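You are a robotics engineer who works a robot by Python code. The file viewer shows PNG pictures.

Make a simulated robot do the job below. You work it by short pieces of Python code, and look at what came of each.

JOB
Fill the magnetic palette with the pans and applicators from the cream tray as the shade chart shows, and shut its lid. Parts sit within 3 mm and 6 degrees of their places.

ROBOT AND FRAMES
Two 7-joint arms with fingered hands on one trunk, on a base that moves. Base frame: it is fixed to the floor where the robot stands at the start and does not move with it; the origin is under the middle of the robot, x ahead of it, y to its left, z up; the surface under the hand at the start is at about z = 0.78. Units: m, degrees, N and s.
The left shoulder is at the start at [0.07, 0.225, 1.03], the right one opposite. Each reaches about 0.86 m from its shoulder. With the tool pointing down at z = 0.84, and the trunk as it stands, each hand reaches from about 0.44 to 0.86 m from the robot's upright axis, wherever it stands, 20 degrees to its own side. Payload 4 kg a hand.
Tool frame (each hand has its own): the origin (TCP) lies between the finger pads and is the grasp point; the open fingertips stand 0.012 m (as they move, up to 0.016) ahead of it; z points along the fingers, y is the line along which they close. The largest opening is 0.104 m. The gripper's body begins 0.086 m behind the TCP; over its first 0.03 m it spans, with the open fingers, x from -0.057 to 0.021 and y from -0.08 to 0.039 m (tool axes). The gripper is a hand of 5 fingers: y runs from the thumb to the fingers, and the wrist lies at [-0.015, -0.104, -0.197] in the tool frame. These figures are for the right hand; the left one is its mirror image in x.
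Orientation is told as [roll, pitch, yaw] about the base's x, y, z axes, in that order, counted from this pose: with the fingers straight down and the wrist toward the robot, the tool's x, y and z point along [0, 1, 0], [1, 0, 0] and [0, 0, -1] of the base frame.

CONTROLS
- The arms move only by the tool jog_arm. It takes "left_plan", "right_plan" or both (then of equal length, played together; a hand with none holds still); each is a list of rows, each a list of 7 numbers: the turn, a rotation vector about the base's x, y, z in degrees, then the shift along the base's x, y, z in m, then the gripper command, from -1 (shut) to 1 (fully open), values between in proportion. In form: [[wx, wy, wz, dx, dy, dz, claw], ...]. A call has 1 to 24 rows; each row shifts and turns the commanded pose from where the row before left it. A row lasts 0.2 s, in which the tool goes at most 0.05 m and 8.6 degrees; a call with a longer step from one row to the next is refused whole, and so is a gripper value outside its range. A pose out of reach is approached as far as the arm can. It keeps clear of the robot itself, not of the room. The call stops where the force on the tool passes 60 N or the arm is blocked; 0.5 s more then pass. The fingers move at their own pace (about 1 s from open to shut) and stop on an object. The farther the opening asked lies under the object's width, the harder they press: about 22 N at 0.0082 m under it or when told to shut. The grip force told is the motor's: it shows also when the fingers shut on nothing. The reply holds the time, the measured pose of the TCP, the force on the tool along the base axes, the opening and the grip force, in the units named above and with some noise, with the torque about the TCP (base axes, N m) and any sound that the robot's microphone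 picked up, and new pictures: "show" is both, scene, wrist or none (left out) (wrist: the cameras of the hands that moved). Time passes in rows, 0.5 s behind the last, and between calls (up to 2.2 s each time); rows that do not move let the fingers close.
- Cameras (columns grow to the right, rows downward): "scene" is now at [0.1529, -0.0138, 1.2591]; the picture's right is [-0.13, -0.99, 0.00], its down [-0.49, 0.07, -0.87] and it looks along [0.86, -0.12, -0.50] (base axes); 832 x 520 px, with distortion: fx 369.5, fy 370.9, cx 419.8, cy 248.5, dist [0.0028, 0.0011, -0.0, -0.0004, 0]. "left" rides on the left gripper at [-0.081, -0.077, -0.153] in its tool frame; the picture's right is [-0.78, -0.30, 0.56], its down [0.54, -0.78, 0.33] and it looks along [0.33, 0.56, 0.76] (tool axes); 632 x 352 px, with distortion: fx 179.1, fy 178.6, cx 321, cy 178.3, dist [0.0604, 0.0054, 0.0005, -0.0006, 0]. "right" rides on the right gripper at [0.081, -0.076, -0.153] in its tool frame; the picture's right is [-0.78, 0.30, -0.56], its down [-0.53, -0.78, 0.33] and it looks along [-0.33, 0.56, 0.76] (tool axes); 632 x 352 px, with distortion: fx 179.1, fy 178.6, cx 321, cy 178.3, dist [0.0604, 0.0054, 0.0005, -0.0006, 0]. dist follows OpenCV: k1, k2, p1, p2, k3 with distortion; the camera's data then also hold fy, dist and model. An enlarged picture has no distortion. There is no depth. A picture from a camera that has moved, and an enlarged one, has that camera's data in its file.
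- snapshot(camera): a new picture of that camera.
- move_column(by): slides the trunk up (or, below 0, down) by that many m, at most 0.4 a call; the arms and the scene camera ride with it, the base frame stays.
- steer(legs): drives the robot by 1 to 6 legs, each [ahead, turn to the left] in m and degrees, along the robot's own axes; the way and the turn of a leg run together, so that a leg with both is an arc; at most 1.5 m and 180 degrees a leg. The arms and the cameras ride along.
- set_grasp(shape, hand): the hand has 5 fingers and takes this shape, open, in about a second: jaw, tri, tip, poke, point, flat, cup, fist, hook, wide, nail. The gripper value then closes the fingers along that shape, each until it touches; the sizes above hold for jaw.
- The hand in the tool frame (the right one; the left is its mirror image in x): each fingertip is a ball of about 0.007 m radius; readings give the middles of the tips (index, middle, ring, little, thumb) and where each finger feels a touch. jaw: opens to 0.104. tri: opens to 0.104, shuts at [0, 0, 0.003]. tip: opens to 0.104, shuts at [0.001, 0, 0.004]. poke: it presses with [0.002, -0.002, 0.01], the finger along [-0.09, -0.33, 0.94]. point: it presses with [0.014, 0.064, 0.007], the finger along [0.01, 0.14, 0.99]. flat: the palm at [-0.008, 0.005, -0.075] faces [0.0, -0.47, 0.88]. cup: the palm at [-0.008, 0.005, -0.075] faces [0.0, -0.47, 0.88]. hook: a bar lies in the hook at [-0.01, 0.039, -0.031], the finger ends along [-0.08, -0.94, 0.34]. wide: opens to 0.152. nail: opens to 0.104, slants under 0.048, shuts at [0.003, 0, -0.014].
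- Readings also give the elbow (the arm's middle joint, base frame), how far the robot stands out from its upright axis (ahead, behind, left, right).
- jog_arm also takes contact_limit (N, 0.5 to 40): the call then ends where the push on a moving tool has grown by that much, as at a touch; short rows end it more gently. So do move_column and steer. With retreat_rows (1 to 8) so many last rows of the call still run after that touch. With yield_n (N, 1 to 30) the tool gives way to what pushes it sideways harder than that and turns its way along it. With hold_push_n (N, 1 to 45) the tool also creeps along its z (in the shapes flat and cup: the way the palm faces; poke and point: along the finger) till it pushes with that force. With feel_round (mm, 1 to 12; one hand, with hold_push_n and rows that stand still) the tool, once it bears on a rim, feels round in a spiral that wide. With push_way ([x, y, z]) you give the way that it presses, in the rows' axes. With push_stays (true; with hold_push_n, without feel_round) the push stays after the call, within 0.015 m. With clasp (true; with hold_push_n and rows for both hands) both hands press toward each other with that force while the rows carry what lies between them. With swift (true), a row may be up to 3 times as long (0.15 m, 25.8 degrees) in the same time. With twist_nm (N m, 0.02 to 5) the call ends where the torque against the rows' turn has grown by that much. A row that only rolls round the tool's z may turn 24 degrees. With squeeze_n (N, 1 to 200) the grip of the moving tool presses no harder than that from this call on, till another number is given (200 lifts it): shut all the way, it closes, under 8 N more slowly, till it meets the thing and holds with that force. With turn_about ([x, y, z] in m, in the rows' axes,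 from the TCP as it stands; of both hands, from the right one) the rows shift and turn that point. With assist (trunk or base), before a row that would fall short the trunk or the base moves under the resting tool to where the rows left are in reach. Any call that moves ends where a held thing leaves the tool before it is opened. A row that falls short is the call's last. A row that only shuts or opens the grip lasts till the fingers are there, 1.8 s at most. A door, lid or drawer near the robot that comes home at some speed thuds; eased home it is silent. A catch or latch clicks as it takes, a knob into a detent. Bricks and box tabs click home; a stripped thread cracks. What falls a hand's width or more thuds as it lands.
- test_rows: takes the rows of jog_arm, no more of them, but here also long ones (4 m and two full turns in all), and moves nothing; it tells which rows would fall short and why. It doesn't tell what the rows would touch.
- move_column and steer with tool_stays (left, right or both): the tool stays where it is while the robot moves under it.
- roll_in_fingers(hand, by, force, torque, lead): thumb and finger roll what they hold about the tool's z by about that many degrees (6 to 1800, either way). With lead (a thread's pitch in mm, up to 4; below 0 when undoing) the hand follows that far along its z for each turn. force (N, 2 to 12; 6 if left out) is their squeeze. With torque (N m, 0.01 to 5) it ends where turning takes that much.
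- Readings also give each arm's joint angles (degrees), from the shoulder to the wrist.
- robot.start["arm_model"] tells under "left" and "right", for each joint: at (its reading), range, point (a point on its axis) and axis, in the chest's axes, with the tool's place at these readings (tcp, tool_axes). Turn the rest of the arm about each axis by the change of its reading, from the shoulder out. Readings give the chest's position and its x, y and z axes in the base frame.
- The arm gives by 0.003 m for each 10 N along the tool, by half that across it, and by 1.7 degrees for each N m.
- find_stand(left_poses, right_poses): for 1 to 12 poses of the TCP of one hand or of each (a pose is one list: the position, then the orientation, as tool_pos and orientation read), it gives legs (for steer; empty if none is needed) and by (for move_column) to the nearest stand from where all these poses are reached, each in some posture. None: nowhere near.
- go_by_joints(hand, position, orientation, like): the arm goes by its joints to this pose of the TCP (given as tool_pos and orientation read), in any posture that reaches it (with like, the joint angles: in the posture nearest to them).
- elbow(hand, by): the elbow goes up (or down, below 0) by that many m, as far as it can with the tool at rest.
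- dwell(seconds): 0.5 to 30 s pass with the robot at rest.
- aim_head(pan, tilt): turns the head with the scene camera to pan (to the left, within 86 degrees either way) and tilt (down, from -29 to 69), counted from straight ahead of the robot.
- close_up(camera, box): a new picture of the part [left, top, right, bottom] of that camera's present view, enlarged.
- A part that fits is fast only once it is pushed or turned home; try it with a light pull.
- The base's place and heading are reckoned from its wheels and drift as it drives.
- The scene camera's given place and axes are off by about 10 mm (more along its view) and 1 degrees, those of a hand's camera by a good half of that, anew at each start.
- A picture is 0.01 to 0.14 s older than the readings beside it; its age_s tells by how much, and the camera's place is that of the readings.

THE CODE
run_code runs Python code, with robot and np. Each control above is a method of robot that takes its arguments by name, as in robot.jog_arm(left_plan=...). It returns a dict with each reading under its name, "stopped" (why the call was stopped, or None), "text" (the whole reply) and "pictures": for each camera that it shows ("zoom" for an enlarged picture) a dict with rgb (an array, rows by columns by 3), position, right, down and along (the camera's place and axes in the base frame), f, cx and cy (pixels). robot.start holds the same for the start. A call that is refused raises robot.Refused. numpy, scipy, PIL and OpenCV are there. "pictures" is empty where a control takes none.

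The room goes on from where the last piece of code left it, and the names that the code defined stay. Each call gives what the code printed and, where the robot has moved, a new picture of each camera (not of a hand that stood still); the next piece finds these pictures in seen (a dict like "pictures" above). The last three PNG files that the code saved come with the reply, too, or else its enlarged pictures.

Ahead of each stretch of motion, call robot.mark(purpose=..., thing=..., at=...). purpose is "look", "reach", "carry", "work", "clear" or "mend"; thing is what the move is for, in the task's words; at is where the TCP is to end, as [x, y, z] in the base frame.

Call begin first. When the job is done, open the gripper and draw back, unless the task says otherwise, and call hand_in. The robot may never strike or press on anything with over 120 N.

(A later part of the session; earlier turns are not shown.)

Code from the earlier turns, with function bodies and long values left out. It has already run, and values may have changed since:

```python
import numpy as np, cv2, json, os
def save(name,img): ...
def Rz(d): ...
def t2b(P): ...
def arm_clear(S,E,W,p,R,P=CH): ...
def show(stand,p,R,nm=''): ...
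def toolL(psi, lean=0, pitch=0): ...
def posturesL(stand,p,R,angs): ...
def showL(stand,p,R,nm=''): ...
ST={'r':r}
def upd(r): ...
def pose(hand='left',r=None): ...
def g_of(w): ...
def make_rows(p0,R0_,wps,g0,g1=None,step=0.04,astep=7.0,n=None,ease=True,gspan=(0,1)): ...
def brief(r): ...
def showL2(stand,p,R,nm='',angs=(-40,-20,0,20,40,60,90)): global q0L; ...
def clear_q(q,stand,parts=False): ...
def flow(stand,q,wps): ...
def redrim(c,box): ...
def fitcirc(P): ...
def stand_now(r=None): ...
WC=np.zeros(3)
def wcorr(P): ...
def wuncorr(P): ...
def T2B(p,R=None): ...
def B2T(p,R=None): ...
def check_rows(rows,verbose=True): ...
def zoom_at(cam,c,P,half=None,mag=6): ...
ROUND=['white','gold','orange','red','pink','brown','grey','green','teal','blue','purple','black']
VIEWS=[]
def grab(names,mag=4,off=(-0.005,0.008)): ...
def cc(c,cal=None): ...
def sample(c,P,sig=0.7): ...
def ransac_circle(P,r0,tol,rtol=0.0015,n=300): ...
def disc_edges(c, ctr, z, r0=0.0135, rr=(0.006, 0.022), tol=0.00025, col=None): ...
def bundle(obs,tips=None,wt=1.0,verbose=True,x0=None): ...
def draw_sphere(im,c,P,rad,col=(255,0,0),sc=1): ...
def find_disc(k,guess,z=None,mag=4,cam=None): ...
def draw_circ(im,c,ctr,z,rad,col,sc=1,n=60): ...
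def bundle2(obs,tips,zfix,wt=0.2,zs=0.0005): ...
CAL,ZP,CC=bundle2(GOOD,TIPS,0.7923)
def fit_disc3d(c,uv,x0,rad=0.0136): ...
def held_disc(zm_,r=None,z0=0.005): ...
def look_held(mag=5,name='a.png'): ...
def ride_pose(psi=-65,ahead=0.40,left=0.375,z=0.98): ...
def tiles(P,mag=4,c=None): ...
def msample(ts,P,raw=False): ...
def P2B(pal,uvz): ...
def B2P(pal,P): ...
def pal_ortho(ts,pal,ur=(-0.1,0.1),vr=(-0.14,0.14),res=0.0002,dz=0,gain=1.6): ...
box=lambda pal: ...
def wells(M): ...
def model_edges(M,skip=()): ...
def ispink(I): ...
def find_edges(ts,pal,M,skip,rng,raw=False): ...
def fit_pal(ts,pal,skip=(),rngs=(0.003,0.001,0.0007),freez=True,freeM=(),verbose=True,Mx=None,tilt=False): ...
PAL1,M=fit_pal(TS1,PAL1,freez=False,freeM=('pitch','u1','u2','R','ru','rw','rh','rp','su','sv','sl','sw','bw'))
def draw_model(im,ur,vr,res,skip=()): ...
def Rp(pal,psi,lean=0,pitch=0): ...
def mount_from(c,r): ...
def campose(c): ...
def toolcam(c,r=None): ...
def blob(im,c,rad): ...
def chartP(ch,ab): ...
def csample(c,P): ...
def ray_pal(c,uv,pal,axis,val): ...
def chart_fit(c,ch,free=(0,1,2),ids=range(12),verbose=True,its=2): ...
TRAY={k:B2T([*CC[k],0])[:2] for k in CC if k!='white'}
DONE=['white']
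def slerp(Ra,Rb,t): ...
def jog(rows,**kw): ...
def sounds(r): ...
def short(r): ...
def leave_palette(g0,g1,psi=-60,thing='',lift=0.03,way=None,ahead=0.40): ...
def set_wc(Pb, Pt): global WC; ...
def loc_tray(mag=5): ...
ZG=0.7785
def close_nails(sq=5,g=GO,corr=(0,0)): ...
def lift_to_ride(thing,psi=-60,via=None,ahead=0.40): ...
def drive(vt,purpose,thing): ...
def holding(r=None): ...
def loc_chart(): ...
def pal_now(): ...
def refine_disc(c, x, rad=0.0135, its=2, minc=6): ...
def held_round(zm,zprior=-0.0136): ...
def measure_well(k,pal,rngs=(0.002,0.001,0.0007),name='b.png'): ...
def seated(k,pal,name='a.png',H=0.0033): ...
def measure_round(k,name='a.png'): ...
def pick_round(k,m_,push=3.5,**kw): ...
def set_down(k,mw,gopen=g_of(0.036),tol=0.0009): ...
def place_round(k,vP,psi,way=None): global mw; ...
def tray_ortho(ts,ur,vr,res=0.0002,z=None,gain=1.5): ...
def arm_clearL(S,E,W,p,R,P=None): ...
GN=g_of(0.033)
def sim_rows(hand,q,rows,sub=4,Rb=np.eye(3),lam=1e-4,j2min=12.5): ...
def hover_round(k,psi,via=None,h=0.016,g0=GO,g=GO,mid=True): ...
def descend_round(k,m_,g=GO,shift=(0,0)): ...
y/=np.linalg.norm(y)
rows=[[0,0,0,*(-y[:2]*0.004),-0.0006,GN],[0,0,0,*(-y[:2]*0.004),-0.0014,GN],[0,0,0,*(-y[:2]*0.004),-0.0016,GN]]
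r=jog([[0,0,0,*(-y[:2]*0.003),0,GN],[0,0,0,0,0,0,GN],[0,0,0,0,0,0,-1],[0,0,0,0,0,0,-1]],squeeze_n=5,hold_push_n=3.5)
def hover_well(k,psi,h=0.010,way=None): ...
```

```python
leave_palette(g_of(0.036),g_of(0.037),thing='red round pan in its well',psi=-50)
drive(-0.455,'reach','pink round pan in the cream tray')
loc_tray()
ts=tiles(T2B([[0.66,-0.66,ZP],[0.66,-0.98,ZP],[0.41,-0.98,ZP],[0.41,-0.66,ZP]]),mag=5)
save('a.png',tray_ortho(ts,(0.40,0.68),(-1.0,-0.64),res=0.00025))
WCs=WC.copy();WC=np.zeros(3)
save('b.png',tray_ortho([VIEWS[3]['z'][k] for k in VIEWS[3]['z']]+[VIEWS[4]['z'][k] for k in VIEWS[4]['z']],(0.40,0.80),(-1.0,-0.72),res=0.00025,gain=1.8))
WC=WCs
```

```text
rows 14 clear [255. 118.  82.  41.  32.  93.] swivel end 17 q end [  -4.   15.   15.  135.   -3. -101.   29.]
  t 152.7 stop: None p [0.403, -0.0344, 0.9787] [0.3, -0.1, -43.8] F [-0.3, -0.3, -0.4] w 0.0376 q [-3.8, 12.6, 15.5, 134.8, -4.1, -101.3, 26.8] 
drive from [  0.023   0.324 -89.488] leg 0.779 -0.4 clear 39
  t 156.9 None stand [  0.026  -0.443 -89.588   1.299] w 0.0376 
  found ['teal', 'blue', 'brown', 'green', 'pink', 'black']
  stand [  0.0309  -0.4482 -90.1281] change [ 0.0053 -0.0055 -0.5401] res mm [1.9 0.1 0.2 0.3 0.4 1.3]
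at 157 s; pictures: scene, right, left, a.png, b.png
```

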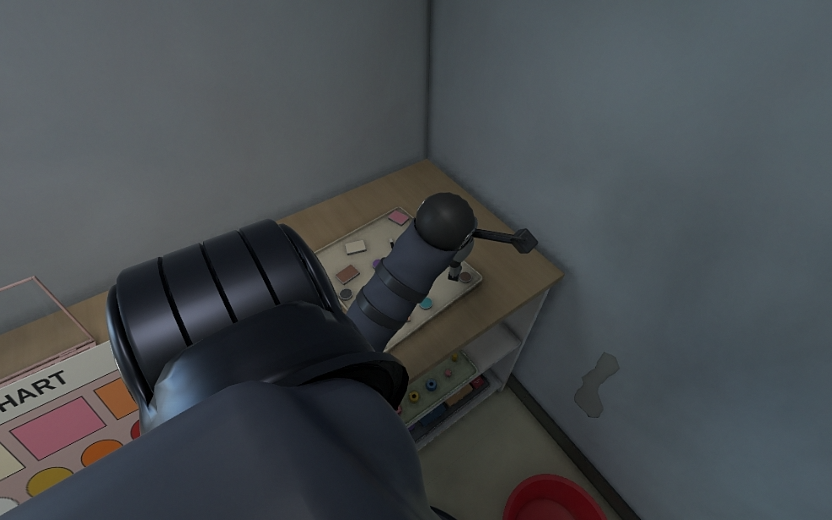

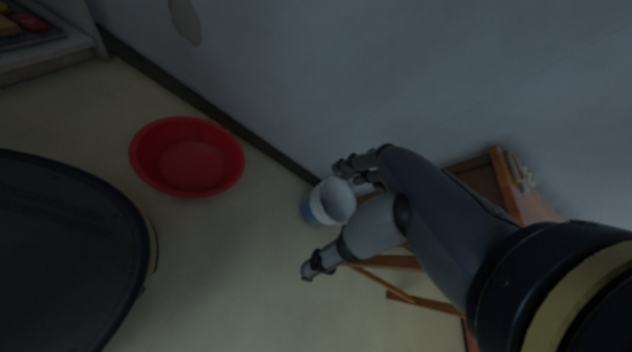

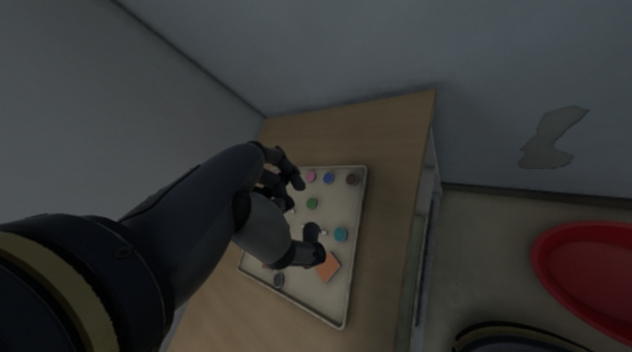

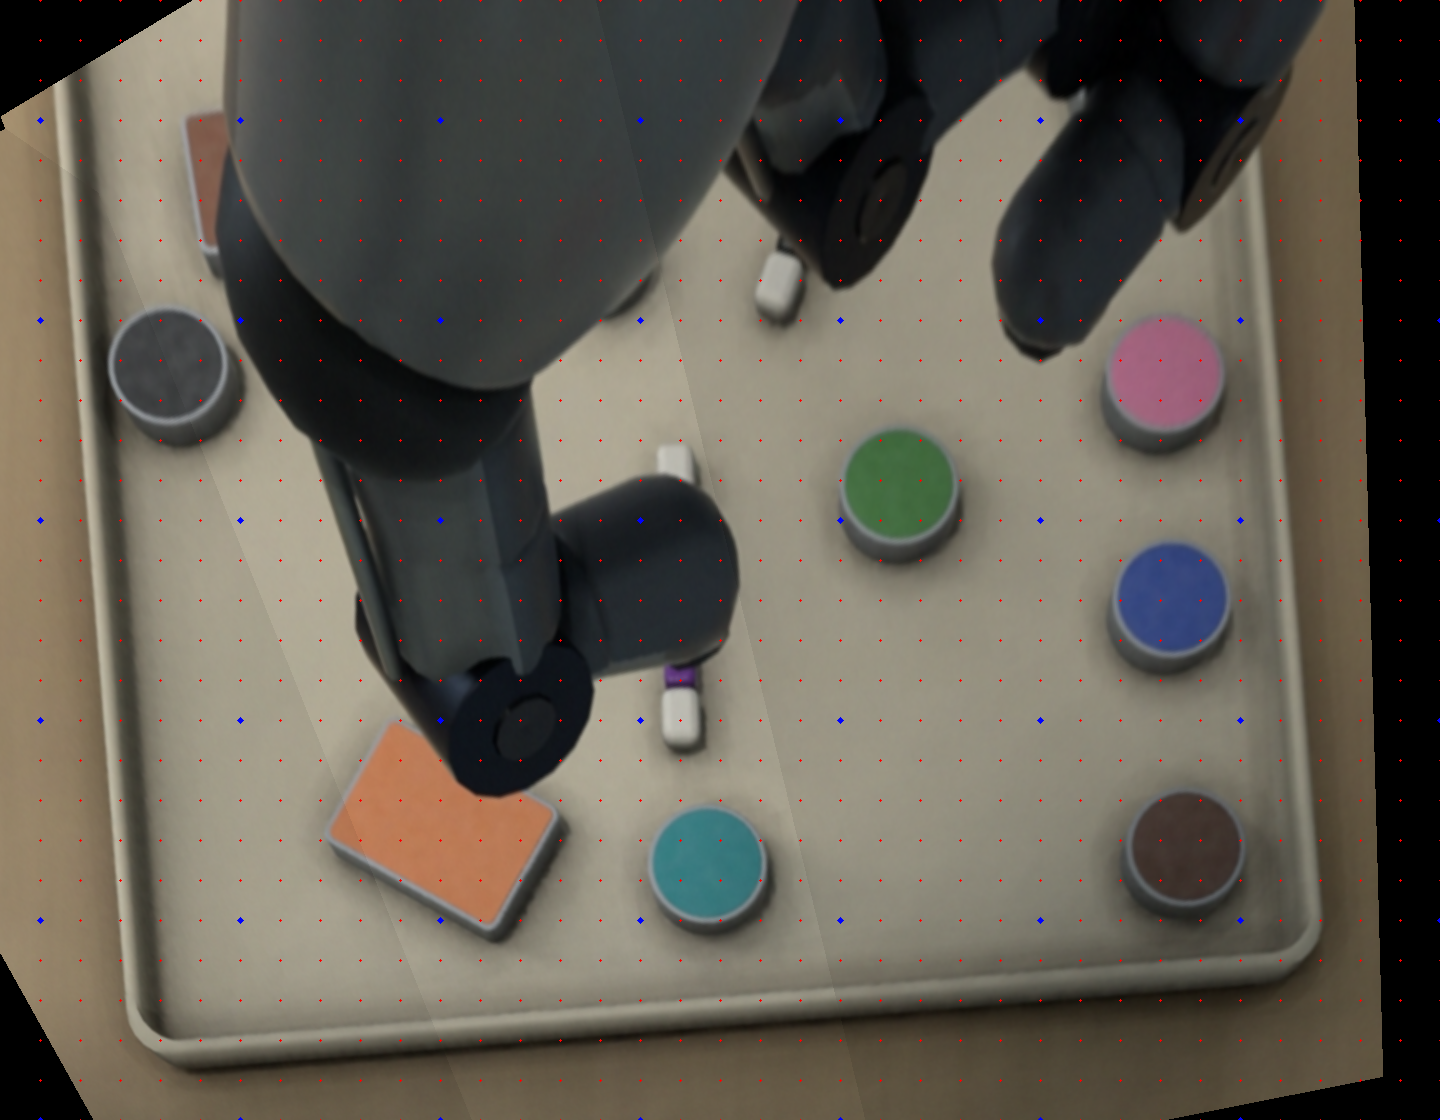

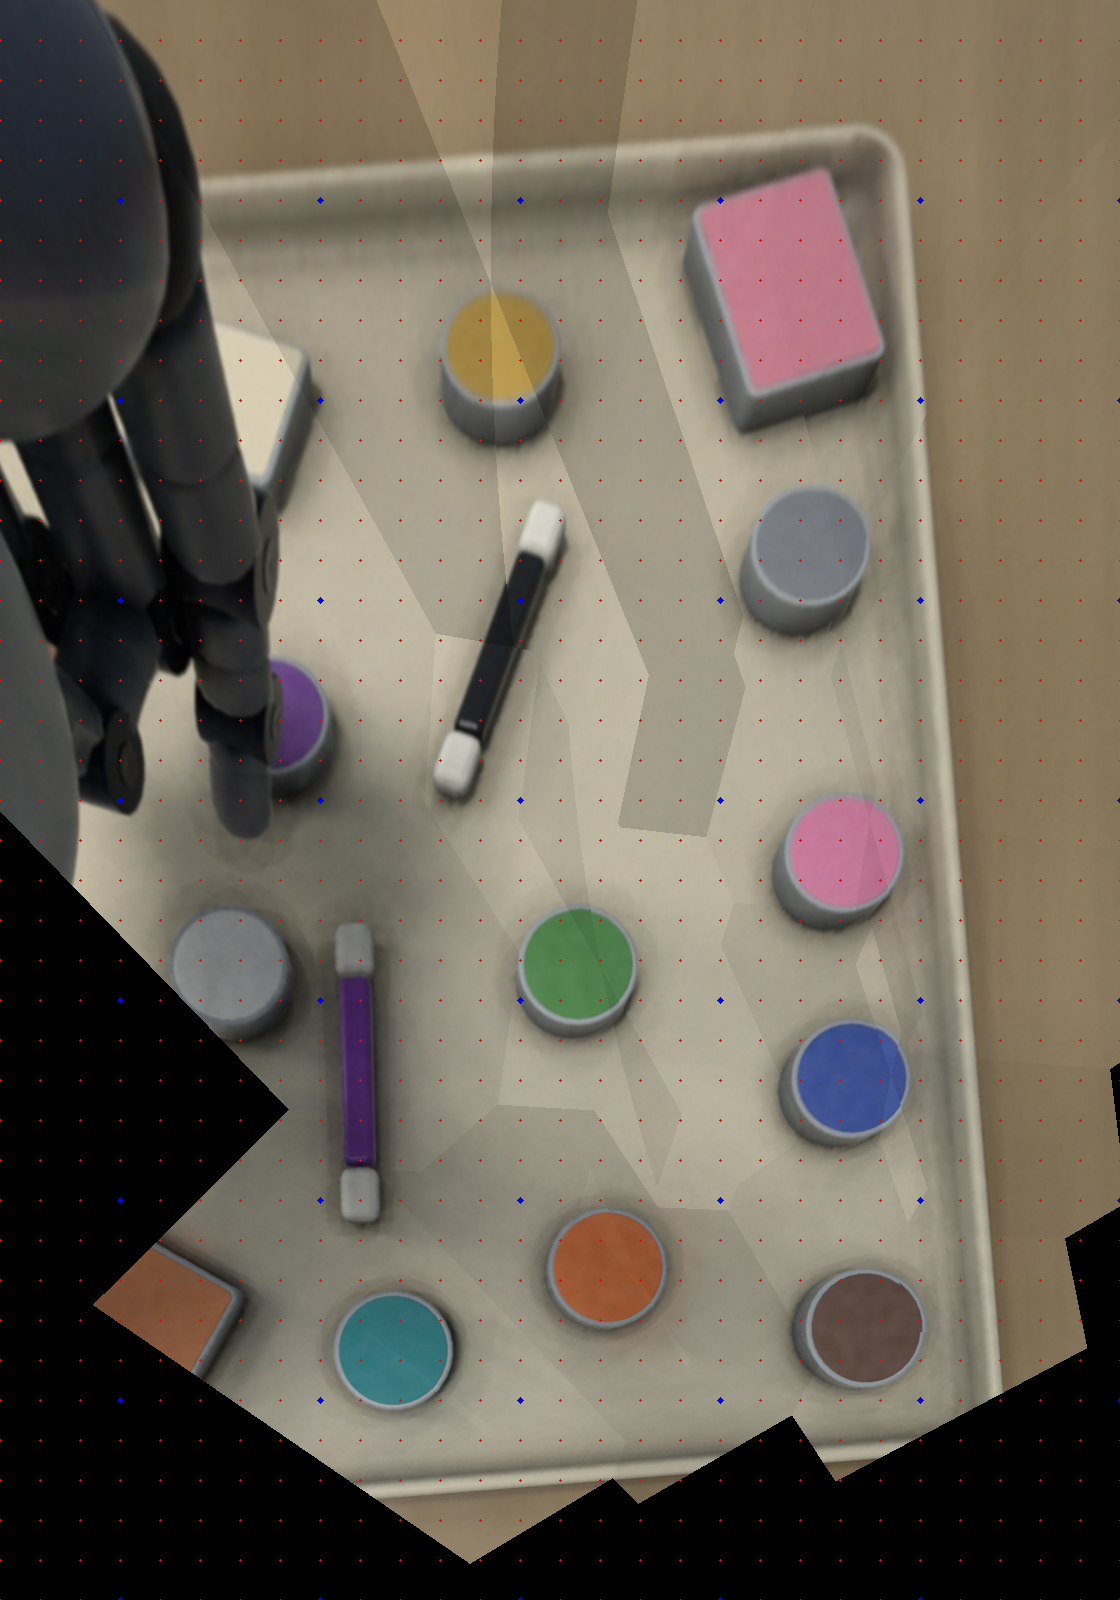

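```python
TRAY['teal']=np.array([0.68-863*0.00025,-0.64-708*0.00025]);TRAY['black']=np.array([0.68-366*0.00025,-0.64-168*0.00025])
RECT={'pinkR':[0.7301,-0.9172,17.5],'creamR':[0.7080,-0.7715,-106],'brownR':[0.6460,-0.7090,-78],'orangeR':[0.4740,-0.7505,-120]}
APP={'blackA':[0.6375,-0.8448,-20],'purpleA':[0.5320,-0.8093,1.2]}
th=np.radians(4.5);eu=np.array([np.cos(th),np.sin(th)]);ev=np.array([-np.sin(th),np.cos(th)])
WALLS=[(np.array([0.7416,-0.6765]),-eu),(np.array([0.429,-0.815]),eu),(np.array([0.5875,-0.9558]),ev),(np.array([0.713,-0.653]),-ev)]
def boxd(P,c,ang,hl,hw):
    Q=(P-c)@Rz(ang)[:2,:2];d=np.abs(Q)-[hl,hw];return np.linalg.norm(np.maximum(d,0),axis=1)+np.minimum(d.max(1),0)
def free(P,me):
    ds=[(P-a)@n for a,n in WALLS]
    ds+=[np.linalg.norm(P-TRAY[k],axis=1)-0.015 for k in TRAY if k not in DONE and k!=me]
    ds+=[boxd(P,np.array(v[:2]),v[2],0.0245,0.0178) for k,v in RECT.items() if k not in DONE and k!=me]
    ds+=[boxd(P,np.array(v[:2]),v[2],0.0375,0.005) for k,v in APP.items() if k not in DONE and k!=me]
    return np.min(ds,0)
def finger_room(k,c,psi,D=0.026):
    d=np.array([np.cos(np.radians(psi)),np.sin(np.radians(psi))]);s_=np.array([0,0.006,0.012,0.018]);rad=np.array([0.007,0.0068,0.006,0.003])
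    return [(free(np.array(c)+sg*np.outer(D+s_,d),k)-rad).min() for sg in (1,-1)]
for k in ROUND:
    if k in DONE: continue
    print('%7s'%k,' '.join('%d:%.0f'%(ps,min(finger_room(k,TRAY[k],ps))*1e3) for ps in range(-90,61,10)))
```

```text
pink -90:-22 -80:-22 -70:-21 -60:-18 -50:-14 -40:-9 -30:-3 -20:3 -10:-2 0:-5 10:-3 20:2 30:2 40:-4 50:-10 60:-15
  brown -90:-18 -80:-18 -70:-17 -60:-14 -50:-10 -40:-5 -30:-10 -20:-13 -10:-16 0:-17 10:-17 20:-16 30:-13 40:-9 50:-6 60:-11
   grey -90:-20 -80:-20 -70:-19 -60:-16 -50:-12 -40:-7 -30:-1 -20:2 -10:-2 0:-5 10:-7 20:-4 30:-0 40:-2 50:-7 60:-12
  green -90:4 -80:4 -70:6 -60:9 -50:13 -40:19 -30:25 -20:31 -10:28 0:21 10:15 20:9 30:4 40:5 50:11 60:13
   teal -90:-3 -80:1 -70:7 -60:13 -50:6 -40:1 -30:-4 -20:-8 -10:-11 0:-12 10:-12 20:-10 30:-8 40:-4 50:1 60:1
   blue -90:-20 -80:-19 -70:-18 -60:-15 -50:-12 -40:-7 -30:-1 -20:5 -10:-2 0:-5 10:-3 20:2 30:5 40:-1 50:-7 60:-12
 purple -90:-1 -80:3 -70:7 -60:12 -50:19 -40:25 -30:28 -20:21 -10:17 0:15 10:9 20:8 30:11 40:13 50:7 60:1
  black -90:-28 -80:-28 -70:-26 -60:-24 -50:-20 -40:-15 -30:-9 -20:-7 -10:-6 0:-0 10:6 20:3 30:-3 40:-9 50:-15 60:-20
at 157 s; pictures: none, as the robot has not moved
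```

```python
GM=g_of(0.037)
def pick_round(k,m_,g=GM,push=3.5,shift=(0,0),**kw):
    if m_ is None or np.linalg.norm(m_[0])>0.007: print('no descent');return False
    m2=descend_round(k,m_,g=g,shift=shift)
    if m2 is None or np.linalg.norm(m2[0])>0.0022+np.linalg.norm(shift) or m2[1]>-0.0108: print('not closing');return False
    r=jog([[0,0,0,0,0,0,g]]*2+[[0,0,0,0,0,0,-1]]*2,squeeze_n=5,hold_push_n=push);short(r);print('  tips',r['left_fingertips'][0],r['left_fingertips'][4],'touch',r.get('left_touch'))
    res=held_round(look_held(name='b.png',mag=6))
    if not holding() or (res is not None and res[0][2]>-0.0058): print('poor grip');return False
    lift_to_ride(k+' round pan to its well',**kw)
    zm=look_held(name='b.png',mag=6);res=held_round(zm)
    return holding() and (res is None or np.degrees(np.arccos(res[1][2]))<4)
m_=hover_round('pink',-20,g0=GM,g=GM)
ok=pick_round('pink',m_);print(ok)
```

```text
rows 8 clear [ 79.  79. 290. 322. 335. 331.] swivel end 12 q end [ 12.  16.  23.  75. -20. -65.  50.]
   every row is in reach
  t 159.0 stop: None p [0.679, -0.8582, 0.7949] [0.2, -1.8, -13.4] F [0.3, 0.7, 0.1] w 0.0374 q [12.5, 15.3, 24.2, 74.6, -20.2, -65.0, 49.3] 
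   clear now (np.float64(0.11383887593864445), np.float64(10.36679120681961))
  pan in tool mm [-1.2 -0.6  4. ] r 13.72 n 70 corr [ 0.7 -0.1]
  t 160.1 stop: None p [0.6789, -0.8578, 0.7768] [0.1, -2.0, -13.5] F [0.2, -0.1, 1.2] w 0.0374 q [12.4, 15.9, 23.0, 71.2, -20.3, -62.3, 51.6] 
  touch None
  pan in tool mm [ -2.5  -1.4 -14.5] r 13.55 n 71 corr [-1.  -1.1]
  t 162.0 stop: None p [0.6788, -0.8578, 0.7771] [0.0, -2.0, -13.5] F [-1.0, 0.7, 5.7] w 0.0251 q [12.6, 15.9, 23.0, 70.7, -20.3, -62.0, 51.7] 
  tips [-0.0022, 0.0193, -0.0138] [-0.0028, -0.0209, -0.0151] touch [[-0.0021, 0.0156, -0.0136], None, None, None, [-0.0005, -0.0182, -0.011]]
  held fit [ -1.76  -0.03 -13.92] tilt [ 0.3 -1.7] n 81 mad 0.047 bottom [-1.63 -0.14 -6.76]
rows 11 clear [ 63.  63. 284. 314. 344. 326.] swivel end 19 q end [ -5.  16.  18. 134.   6. -98.  21.]
  t 164.9 stop: None p [0.4845, -0.7981, 0.9781] [0.1, 0.1, -53.8] F [-0.7, 0.0, 0.0] w 0.0243 q [-5.7, 16.3, 18.0, 134.0, 6.2, -97.3, 21.3] 
  touch [[-0.0019, 0.0151, -0.0126], None, None, None, [-0.0019, -0.0153, -0.0133]]
  held fit [ -2.23  -0.65 -15.1 ] tilt [ 3.9 -2. ] n 53 mad 0.068 bottom [-1.21 -0.35 -7.22]
False
at 165 s; pictures: scene, left, a.png, b.png
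```

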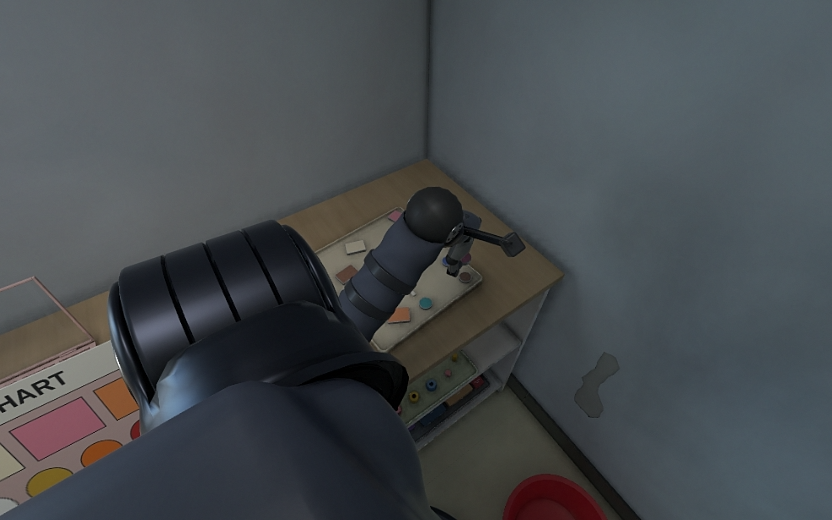

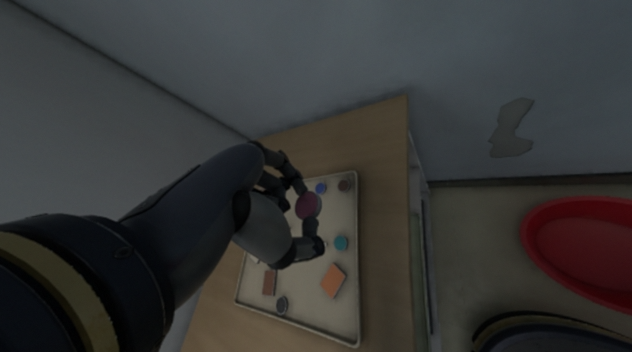

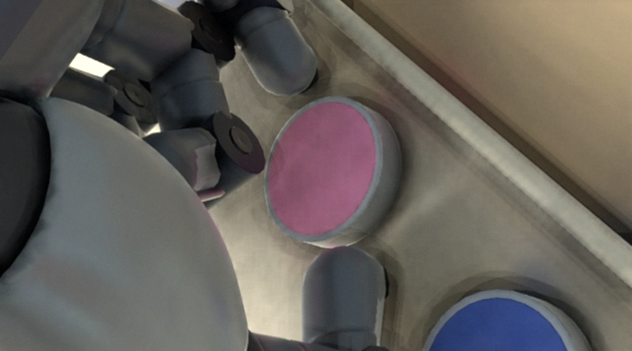

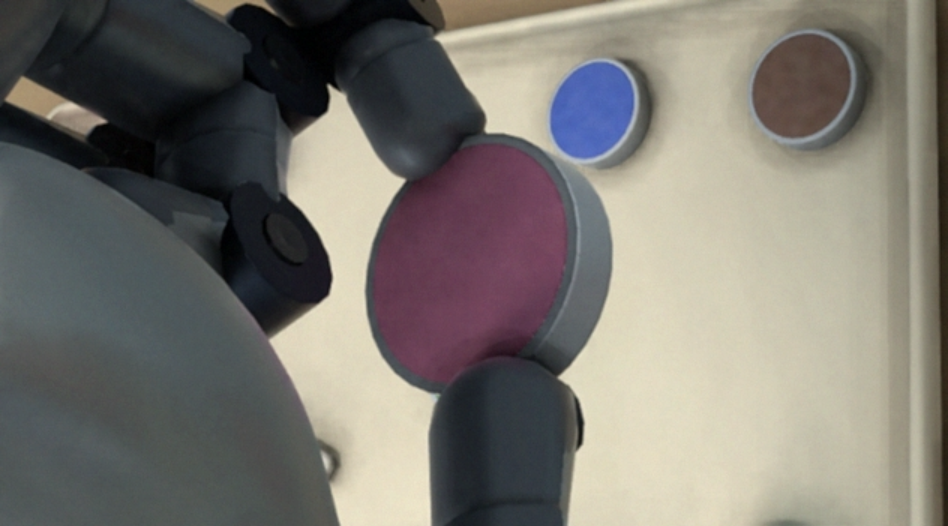

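```python
ok=place_round('pink',0.32,-63)
```

```text
drive from [  0.031  -0.448 -90.128] leg -0.768 0.35 clear 39
  t 168.8 None stand [  0.031   0.32  -89.128   1.302] w 0.0243 
  stand [  0.0198   0.3185 -88.8978] change [-0.0115 -0.0011  0.2303] res mm [0. 0.]
  held fit [ -1.5    0.21 -13.14] tilt [ 0.8 -2.3] n 92 mad 0.041 bottom [-1.55 -0.21 -6.37]
rows 14 clear [207.  84.  76.  23.  28.  87.] swivel end 29 q end [ 13.  38.  29.  49.  40. -46. -25.]
  t 172.2 stop: None p [0.7191, -0.0476, 0.7973] [0.0, -1.0, -56.7] F [-0.1, 0.1, 0.0] w 0.0237 q [12.9, 37.8, 28.0, 48.8, 40.4, -45.8, -24.8] 
pal [0.6977 0.0104 6.1867 0.7927] n 245 inl 213 mad mm 0.090
  held fit [ -1.51  -0.06 -12.56] tilt [ 0.4 -0.5] n 98 mad 0.033 bottom [-1.79 -0.42 -6.08]
  pan->well mm [  0.04   1.66 -10.77]
  t 173.3 stop: None p [0.7194, -0.0469, 0.7867] [0.0, -1.0, -56.7] F [0.0, -0.9, -0.7] w 0.0237 q [13.5, 37.5, 27.7, 46.6, 41.0, -44.3, -26.2] 
pal [0.6969 0.0097 6.2879 0.7925] n 234 inl 211 mad mm 0.093
  held fit [ -1.51  -0.05 -12.58] tilt [ 0.4 -0.7] n 99 mad 0.027 bottom [-1.77 -0.45 -6.09]
  pan->well mm [ 1.01  0.51 -0.89]
  t 173.8 stop: None p [0.72, -0.0468, 0.7858] [0.0, -1.0, -56.7] F [0.3, 0.4, 0.6] w 0.0237 q [13.8, 37.7, 27.7, 46.0, 41.2, -44.1, -26.7] 
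pal [0.6975 0.0091 6.2363 0.7935] n 237 inl 210 mad mm 0.082
  held fit [ -1.56  -0.04 -12.59] tilt [ 0.4 -0.7] n 99 mad 0.029 bottom [-1.82 -0.42 -6.09]
  pan->well mm [-0.38  0.36 -0.51]
  t 175.1 stop: None p [0.7199, -0.0469, 0.786] [0.0, -0.9, -56.7] F [0.3, -0.3, 0.1] w 0.0369 q [13.8, 37.7, 27.7, 46.0, 41.2, -44.1, -26.6] 
  seated: offset mm [ 0.56 -0.17] tilt [-0.1 -0.1] height mm 2.0
  SEATED
at 175 s; pictures: scene, right, left, b.png, a.png
```

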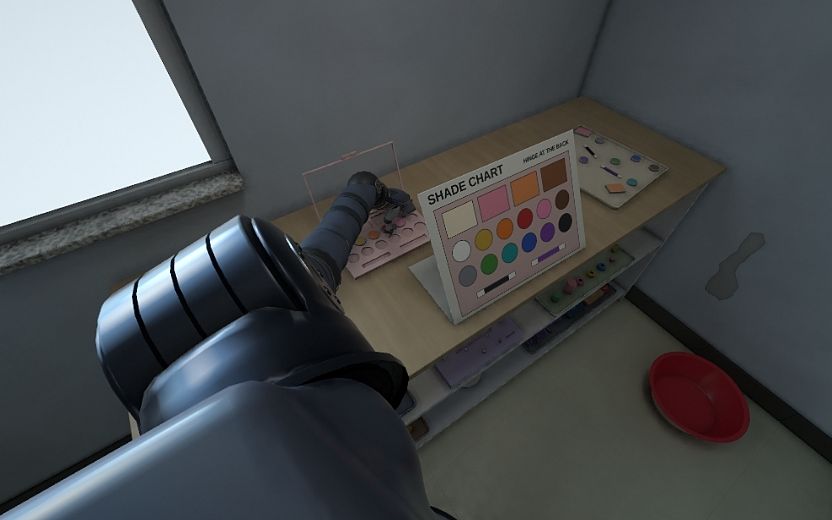

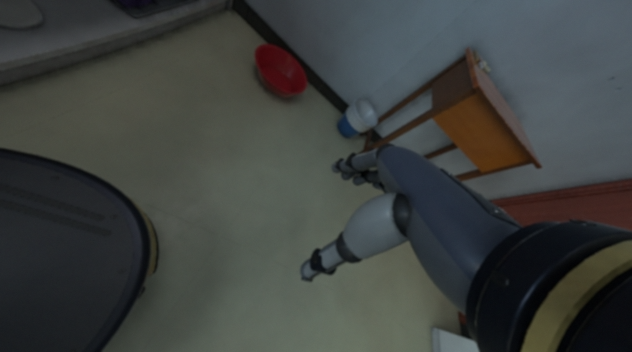

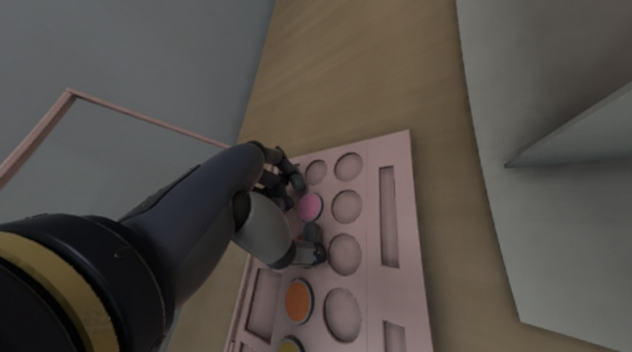

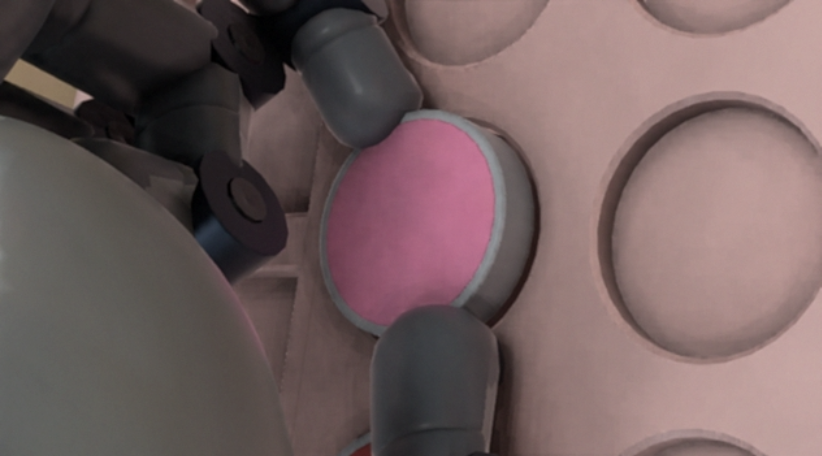

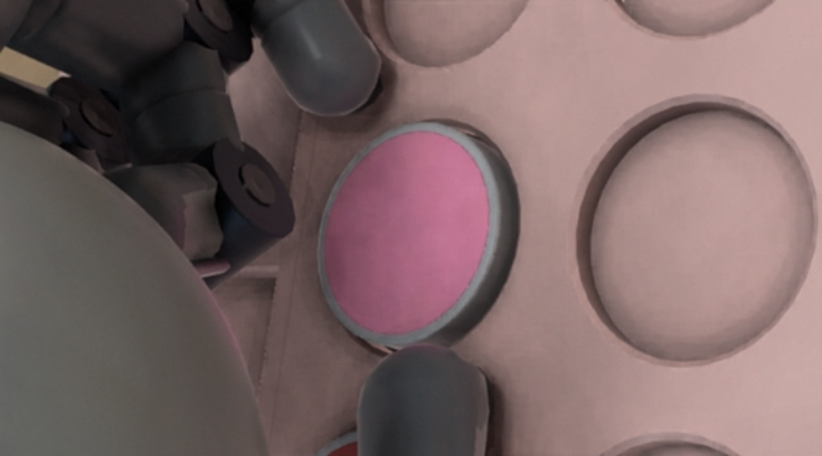

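```python
GN=g_of(0.034)
leave_palette(g_of(0.036),GN,thing='pink round pan in its well',psi=-70,way=[([0.68,-0.03,0.87],0.3),([0.60,0.035,0.92],0.7),([0.50,0.04,0.965],1.0)])
drive(-0.455,'reach','brown round pan in the cream tray')
loc_tray()
print([(ps,np.round(np.array(finger_room('brown',TRAY['brown'],ps,0.0235))*1e3)) for ps in (-140,-135,-130,-125)])
m_=hover_round('brown',-131,g0=GN,g=GN)
```

```text
rows 15 clear [212.  86.  75.  31.  34.  86.] swivel end 28 q end [ -9.  23.  19. 133.  18. -93.  19.]
  t 178.8 stop: None p [0.4072, -0.027, 0.9813] [0.2, -0.3, -63.1] F [0.8, 0.7, -0.3] w 0.0345 q [-8.3, 22.0, 19.6, 133.6, 17.3, -93.5, 17.0] 
drive from [  0.02    0.318 -88.898] leg 0.773 -1.05 clear 41
  t 183.0 None stand [  0.027  -0.443 -89.698   1.3  ] w 0.0345 
  found ['teal', 'blue', 'brown', 'black']
  stand [  0.0261  -0.4459 -90.0433] change [-0.0013 -0.0033 -0.3455] res mm [0.5 0.2 0.3 0.5]
[(-140, array([-7., 19.])), (-135, array([-5., 22.])), (-130, array([-4., 25.])), (-125, array([-6., 28.]))]
rows 11 clear [ 13.  13. 260. 281. 354. 323.] swivel end 40 q end [  9.  34.   8.  67.  69. -67. -70.]
too tight
at 183 s; pictures: scene, right, left, 573_zoom.png, 574_zoom.png, 575_zoom.png
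```

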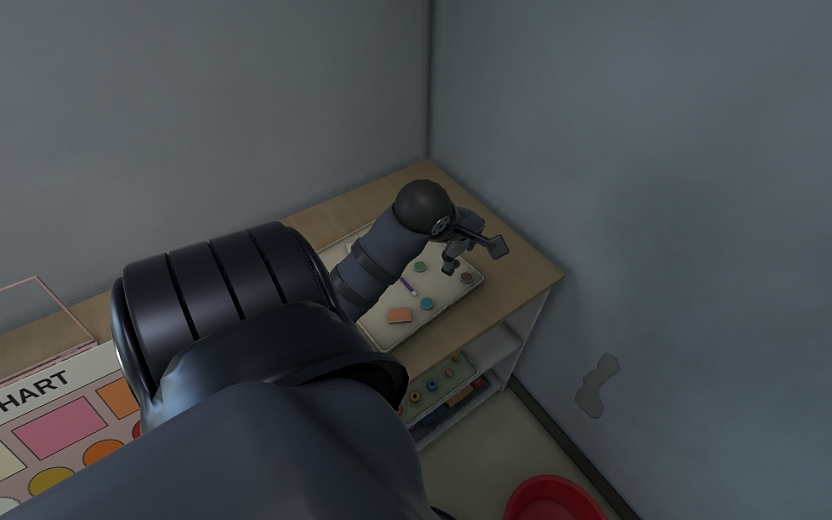

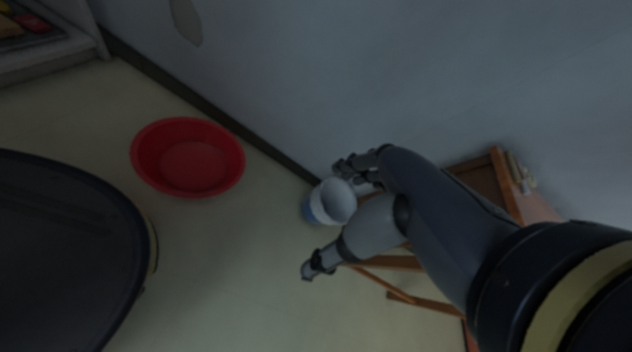

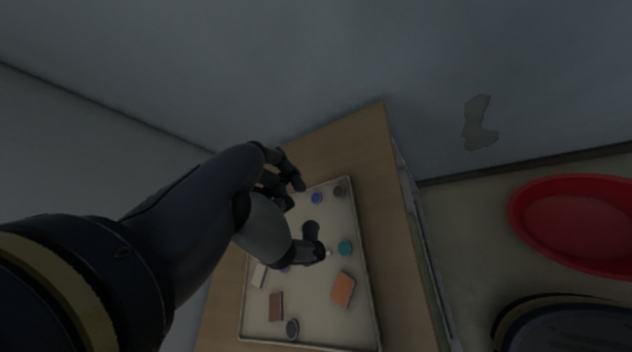

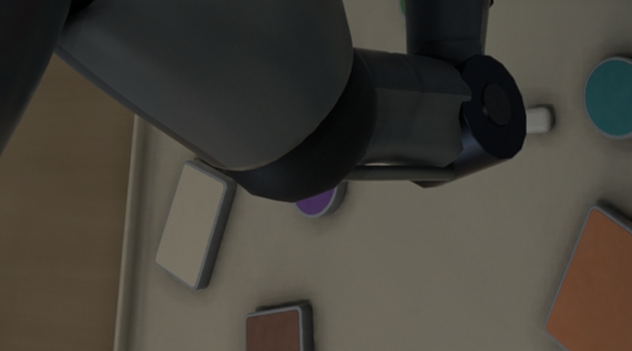

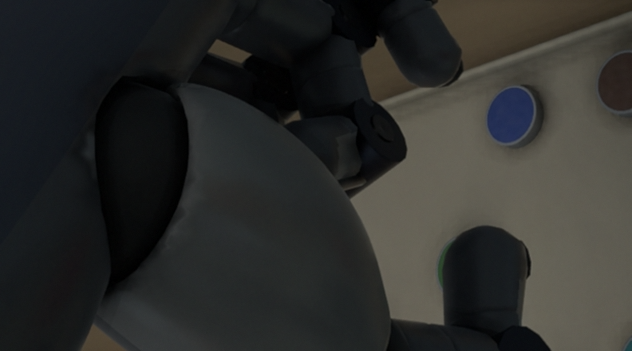

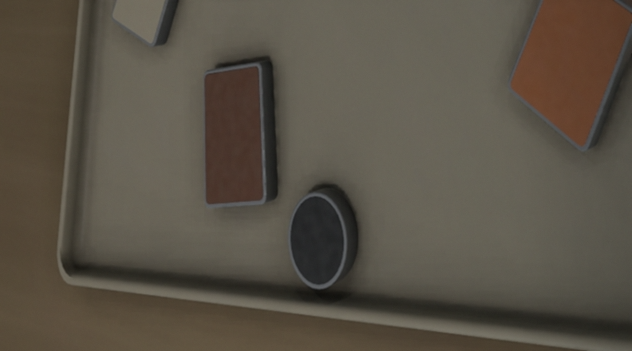

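```python
st=stand_now();q=ST['r']['left_joint angles'];tg=np.r_[TRAY['brown'],0.795]
def tryflow(nm,q,wps):
    Q,c,s_,e,n=flow(st,q,wps);print(nm,'c%.0f sw%.0f e%.0f n%d'%(c*1e3,s_,e*1e3,n),Q[-1].round(),[round(clear_q(x,st)[0]*1e3) for x in Q]);return Q
tryflow('late',q,[([0.44,-0.94,0.90],toolL(-75)),(tg+[0,0,0.035],toolL(-120)),(tg,toolL(-131))])
tryflow('late2',q,[([0.42,-0.96,0.88],toolL(-70)),(tg+[0,0,0.025],toolL(-122)),(tg,toolL(-131))])
tryflow('other',q,[([0.45,-0.91,0.88],toolL(0)),(tg+[0,0,0.025],toolL(45)),(tg,toolL(49))])
q2=posturesL(st,B2T(pose()[0]),B2T(*pose())[1],[12])[1][0][1]
tryflow('elbow',q2,[([0.45,-0.92,0.88],toolL(-105)),(tg,toolL(-131))])
save('a.png',np.zeros((8,8,3),np.uint8))
```

```text
late c23 sw44 e0 n13 [  9.  37.   4.  68.  69. -66. -67.] [46, 47, 52, 51, 41, 33, 27, 23, 23, 26, 34, 43, 50]
late2 c22 sw46 e0 n14 [  9.  38.   2.  68.  71. -64. -66.] [48, 55, 66, 74, 66, 53, 41, 32, 25, 22, 24, 31, 41, 47]
other c50 sw9 e0 n19 [  32.   13.    5.   51.  -22. -107.  124.] [50, 57, 66, 75, 86, 92, 97, 102, 109, 117, 126, 136, 149, 162, 175, 188, 201, 209, 215]
elbow c47 sw31 e0 n10 [ 10.  30.  15.  68.  60. -73. -70.] [80, 70, 62, 54, 49, 47, 49, 55, 63, 68]
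at 183 s; pictures: a.png
```

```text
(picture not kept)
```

```python
robot.mark(purpose='reach',thing='brown round pan in the cream tray',at=T2B([*TRAY['brown'],ZG]).tolist())
r=upd(robot.elbow(hand='left',by=-0.02));short(r);print(clear_q(r['left_joint angles'],stand_now()))
m_=hover_round('brown',-131,g0=GN,g=GN,via=[T2B([0.45,-0.92,0.88],toolL(-105,0,-1))],mid=False)
```

```text
t 183.8 stop: None p [0.4938, -0.7902, 0.9807] [0.1, -0.2, -63.7] F [-0.2, 0.3, 0.7] w 0.0345 q [-4.7, 13.0, 23.5, 133.7, 13.1, -96.1, 7.2] 
(np.float64(0.07937695968970968), np.float64(15.25610853227283), array([ 0.3332, -0.5074,  0.9784]))
rows 10 clear [ 41.  41. 265. 286. 357. 326.] swivel end 32 q end [ 10.  30.  14.  67.  63. -71. -72.]
   every row is in reach
  t 186.3 stop: None p [0.5696, -0.8711, 0.7955] [0.1, -1.9, -124.4] F [0.1, -0.7, -0.4] w 0.0345 q [10.0, 30.5, 14.1, 67.3, 62.9, -71.2, -71.4] 
   clear now (np.float64(0.06409563152229969), np.float64(32.2581170762765))
  pan in tool mm [-0.4  1.4  4.1] r 13.6 n 66 corr [-0.8 -2.7]
at 186 s; pictures: scene, left, a.png
```

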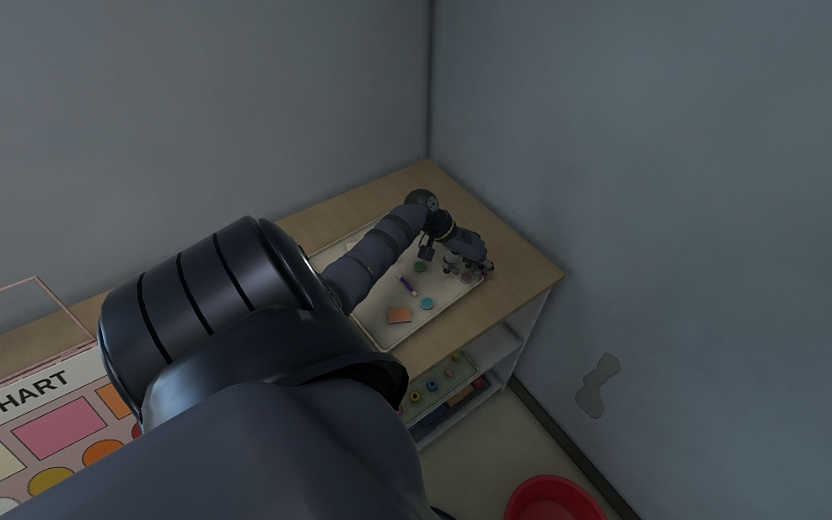

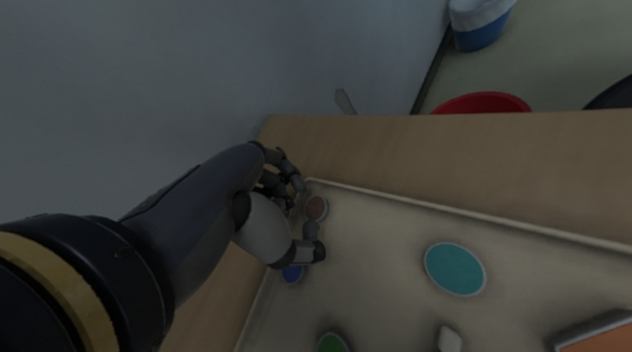

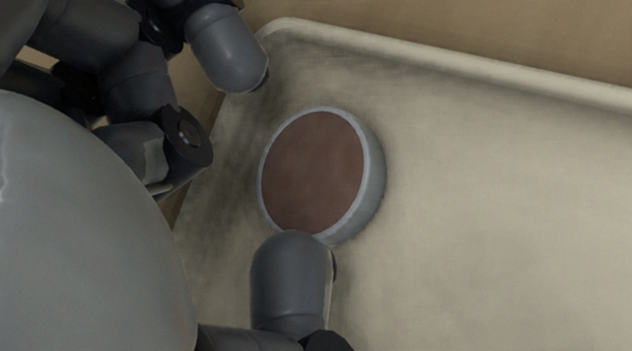

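```python
def descend_corner(k,m_,g,drag=0.010):
    d,zt=m_;dz=-(zt+0.0130)+0.0035;R=pose()[1];y=R[:,1].copy();y[2]=0;y/=np.linalg.norm(y);d=d-y[:2]*0.002+R[:2,0]*0.0008
    rows=[[0,0,0,d[0]*.8,d[1]*.8,dz*0.3,g],[0,0,0,d[0]*.2,d[1]*.2,dz*0.4,g],[0,0,0,0,0,dz*0.3,g]]+[[0,0,0,*(-y[:2]*drag/3),z,g] for z in (-0.0007,-0.0014,-0.0014)]
    r=jog(rows,contact_limit=3.5);short(r);print('  touch',r.get('left_touch'))
    if r['stopped'] is None: TRAY[k]=TRAY[k]-(B2T(y*(drag-0.002))-B2T([0,0,0]))[:2]
    return measure_round(k)
def close_and_lift(k,g,push=4.0,sq=4,**kw):
    r=jog([[0,0,0,0,0,0,g]]*2+[[0,0,0,0,0,0,-1]]*2,squeeze_n=sq,hold_push_n=push);short(r);print('  tips',r['left_fingertips'][0],r['left_fingertips'][4],'touch',r.get('left_touch'))
    res=held_round(look_held(name='b.png',mag=6))
    if not holding() or (res is not None and res[0][2]>-0.0058): print('poor grip');return False
    lift_to_ride(k+' round pan to its well',**kw)
    res=held_round(look_held(name='b.png',mag=6))
    return holding() and (res is None or np.degrees(np.arccos(res[1][2]))<4)
m2=descend_corner('brown',m_,GN)
if m2 is not None and m2[1]<-0.0115 and np.linalg.norm(m2[0])<0.004:
    ok=close_and_lift('brown',GN,via=[T2B([0.44,-0.91,0.90],toolL(-95))]);print(ok)
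```

```text
t 187.9 stop: None p [0.5755, -0.8645, 0.7766] [0.1, -1.9, -124.4] F [-0.1, 0.0, 0.7] w 0.0345 q [9.8, 30.4, 14.4, 63.8, 63.9, -69.7, -75.0] 
  touch None
  pan in tool mm [ -2.    2.7 -13.3] r 13.6 n 70 corr [-2.5 -2.4]
  t 189.2 stop: None p [0.5764, -0.8649, 0.7768] [0.2, -1.8, -124.3] F [1.1, 1.2, 4.2] w 0.0271 q [10.1, 30.4, 14.3, 63.4, 63.7, -69.5, -75.1] 
  tips [-0.0024, 0.0201, -0.0135] [-0.0014, -0.0217, -0.0161] touch [[-0.0026, 0.0134, -0.0137], None, None, None, [0.0004, -0.0197, -0.011]]
  held fit [ -3.18  -0.7  -14.8 ] tilt [ 0.  -1.4] n 97 mad 0.022 bottom [-2.81 -0.51 -7.2 ]
rows 14 clear [ 32.  32. 276. 278. 340. 322.] swivel end 15 q end [ -4.  13.  19. 135.   4. -99.  17.]
  t 192.5 stop: None p [0.4904, -0.7871, 0.9776] [-0.3, -0.5, -53.4] F [0.0, -0.2, 0.7] w 0.0244 q [-5.0, 12.5, 19.2, 134.9, 4.2, -97.3, 17.7] 
  touch [[-0.0028, 0.0152, -0.0128], None, None, None, [-0.0031, -0.0146, -0.0142]]
  held fit [ -3.38   0.11 -13.62] tilt [ 0.5 -2.3] n 92 mad 0.023 bottom [-3.32 -0.17 -6.62]
True
at 193 s; pictures: scene, left, a.png, b.png
```

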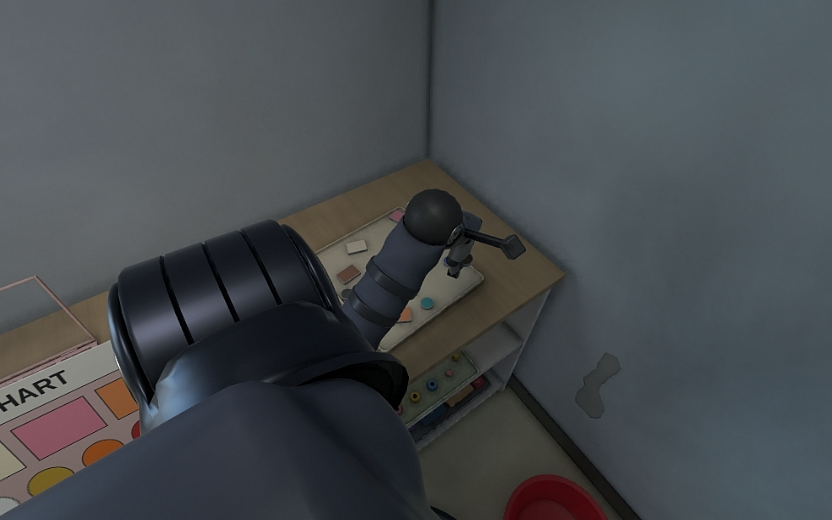

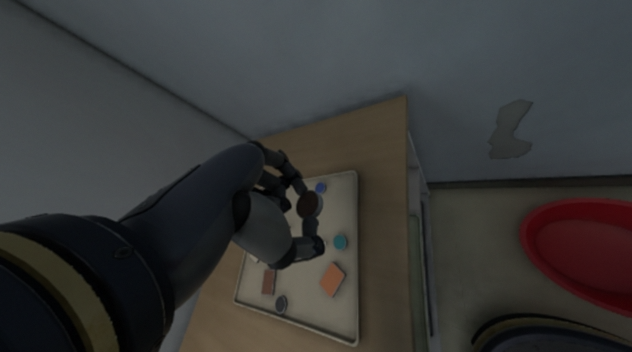

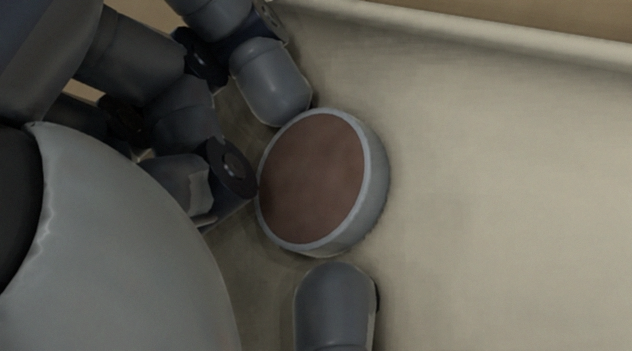

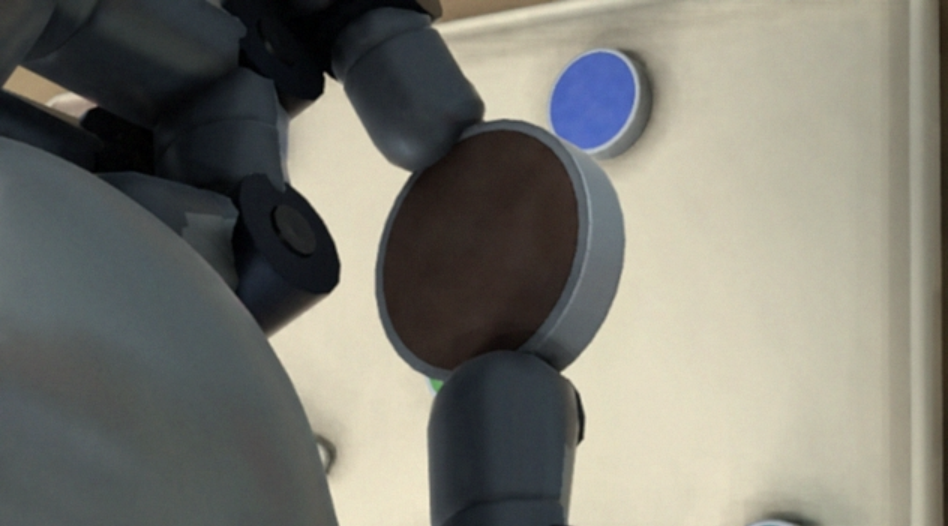

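```python
WAYR=[([0.505,0.035,0.96],0.1),([0.63,0.025,0.90],0.5),([0.705,-0.08,0.84],0.9)]
ok=place_round('brown',0.305,-68,way=WAYR)
```

```text
drive from [  0.026  -0.446 -89.943] leg -0.751 0.0 clear 46
  t 196.7 None stand [  0.025   0.3   -89.543   1.3  ] w 0.0241 
  stand [  0.0189   0.2979 -89.6575] change [-0.0059 -0.0021 -0.1142] res mm [0. 0.]
  held fit [ -3.41  -0.64 -13.67] tilt [ 0.5 -1.5] n 102 mad 0.022 bottom [-3.32 -0.8  -6.64]
rows 16 clear [168.  60.  77.  40.  32.  89.] swivel end 29 q end [ 17.  40.  26.  42.  46. -46. -35.]
  t 200.4 stop: None p [0.7301, -0.0732, 0.794] [0.3, -0.8, -61.7] F [0.9, 0.1, -0.2] w 0.0249 q [16.7, 40.2, 24.4, 42.2, 46.8, -44.9, -33.3] 
pal [0.7018 0.0199 6.4542 0.7926] n 178 inl 149 mad mm 0.064
  held fit [ -3.49   0.02 -13.08] tilt [ 0.8 -0.7] n 99 mad 0.020 bottom [-3.55 -0.22 -6.34]
  pan->well mm [-2.57 -1.79 -9.07]
  t 201.3 stop: None p [0.7282, -0.0758, 0.7913] [0.3, -0.9, -61.7] F [-0.3, 0.2, 0.5] w 0.0251 q [17.1, 39.9, 24.2, 41.5, 46.7, -44.3, -33.6] 
pal [0.7007 0.0198 6.4101 0.794 ] n 171 inl 145 mad mm 0.067
  held fit [ -3.53   0.01 -13.18] tilt [ 0.7 -0.8] n 88 mad 0.024 bottom [-3.56 -0.2  -6.39]
  pan->well mm [-0.26  0.23 -5.46]
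  t 202.0 stop: None p [0.7286, -0.0755, 0.7869] [0.3, -0.9, -61.7] F [0.0, 0.3, 0.1] w 0.0251 q [17.7, 39.8, 24.1, 40.1, 47.0, -43.6, -34.6] 
pal [0.7003 0.0206 6.4359 0.7909] n 172 inl 150 mad mm 0.091
  held fit [ -3.63  -0.16 -13.4 ] tilt [ 0.7 -0.9] n 98 mad 0.019 bottom [-3.62 -0.34 -6.5 ]
  pan->well mm [-0.02  0.   -1.5 ]
  t 203.3 stop: None p [0.7289, -0.0765, 0.7866] [0.3, -0.9, -61.5] F [1.0, -2.8, 1.3] w 0.0384 q [17.7, 39.7, 24.0, 40.2, 46.9, -43.6, -34.3] 
  seated: offset mm [ 0.28 -0.43] tilt [-0.4  0. ] height mm 2.3
  SEATED
at 203 s; pictures: scene, right, left, b.png, a.png
```

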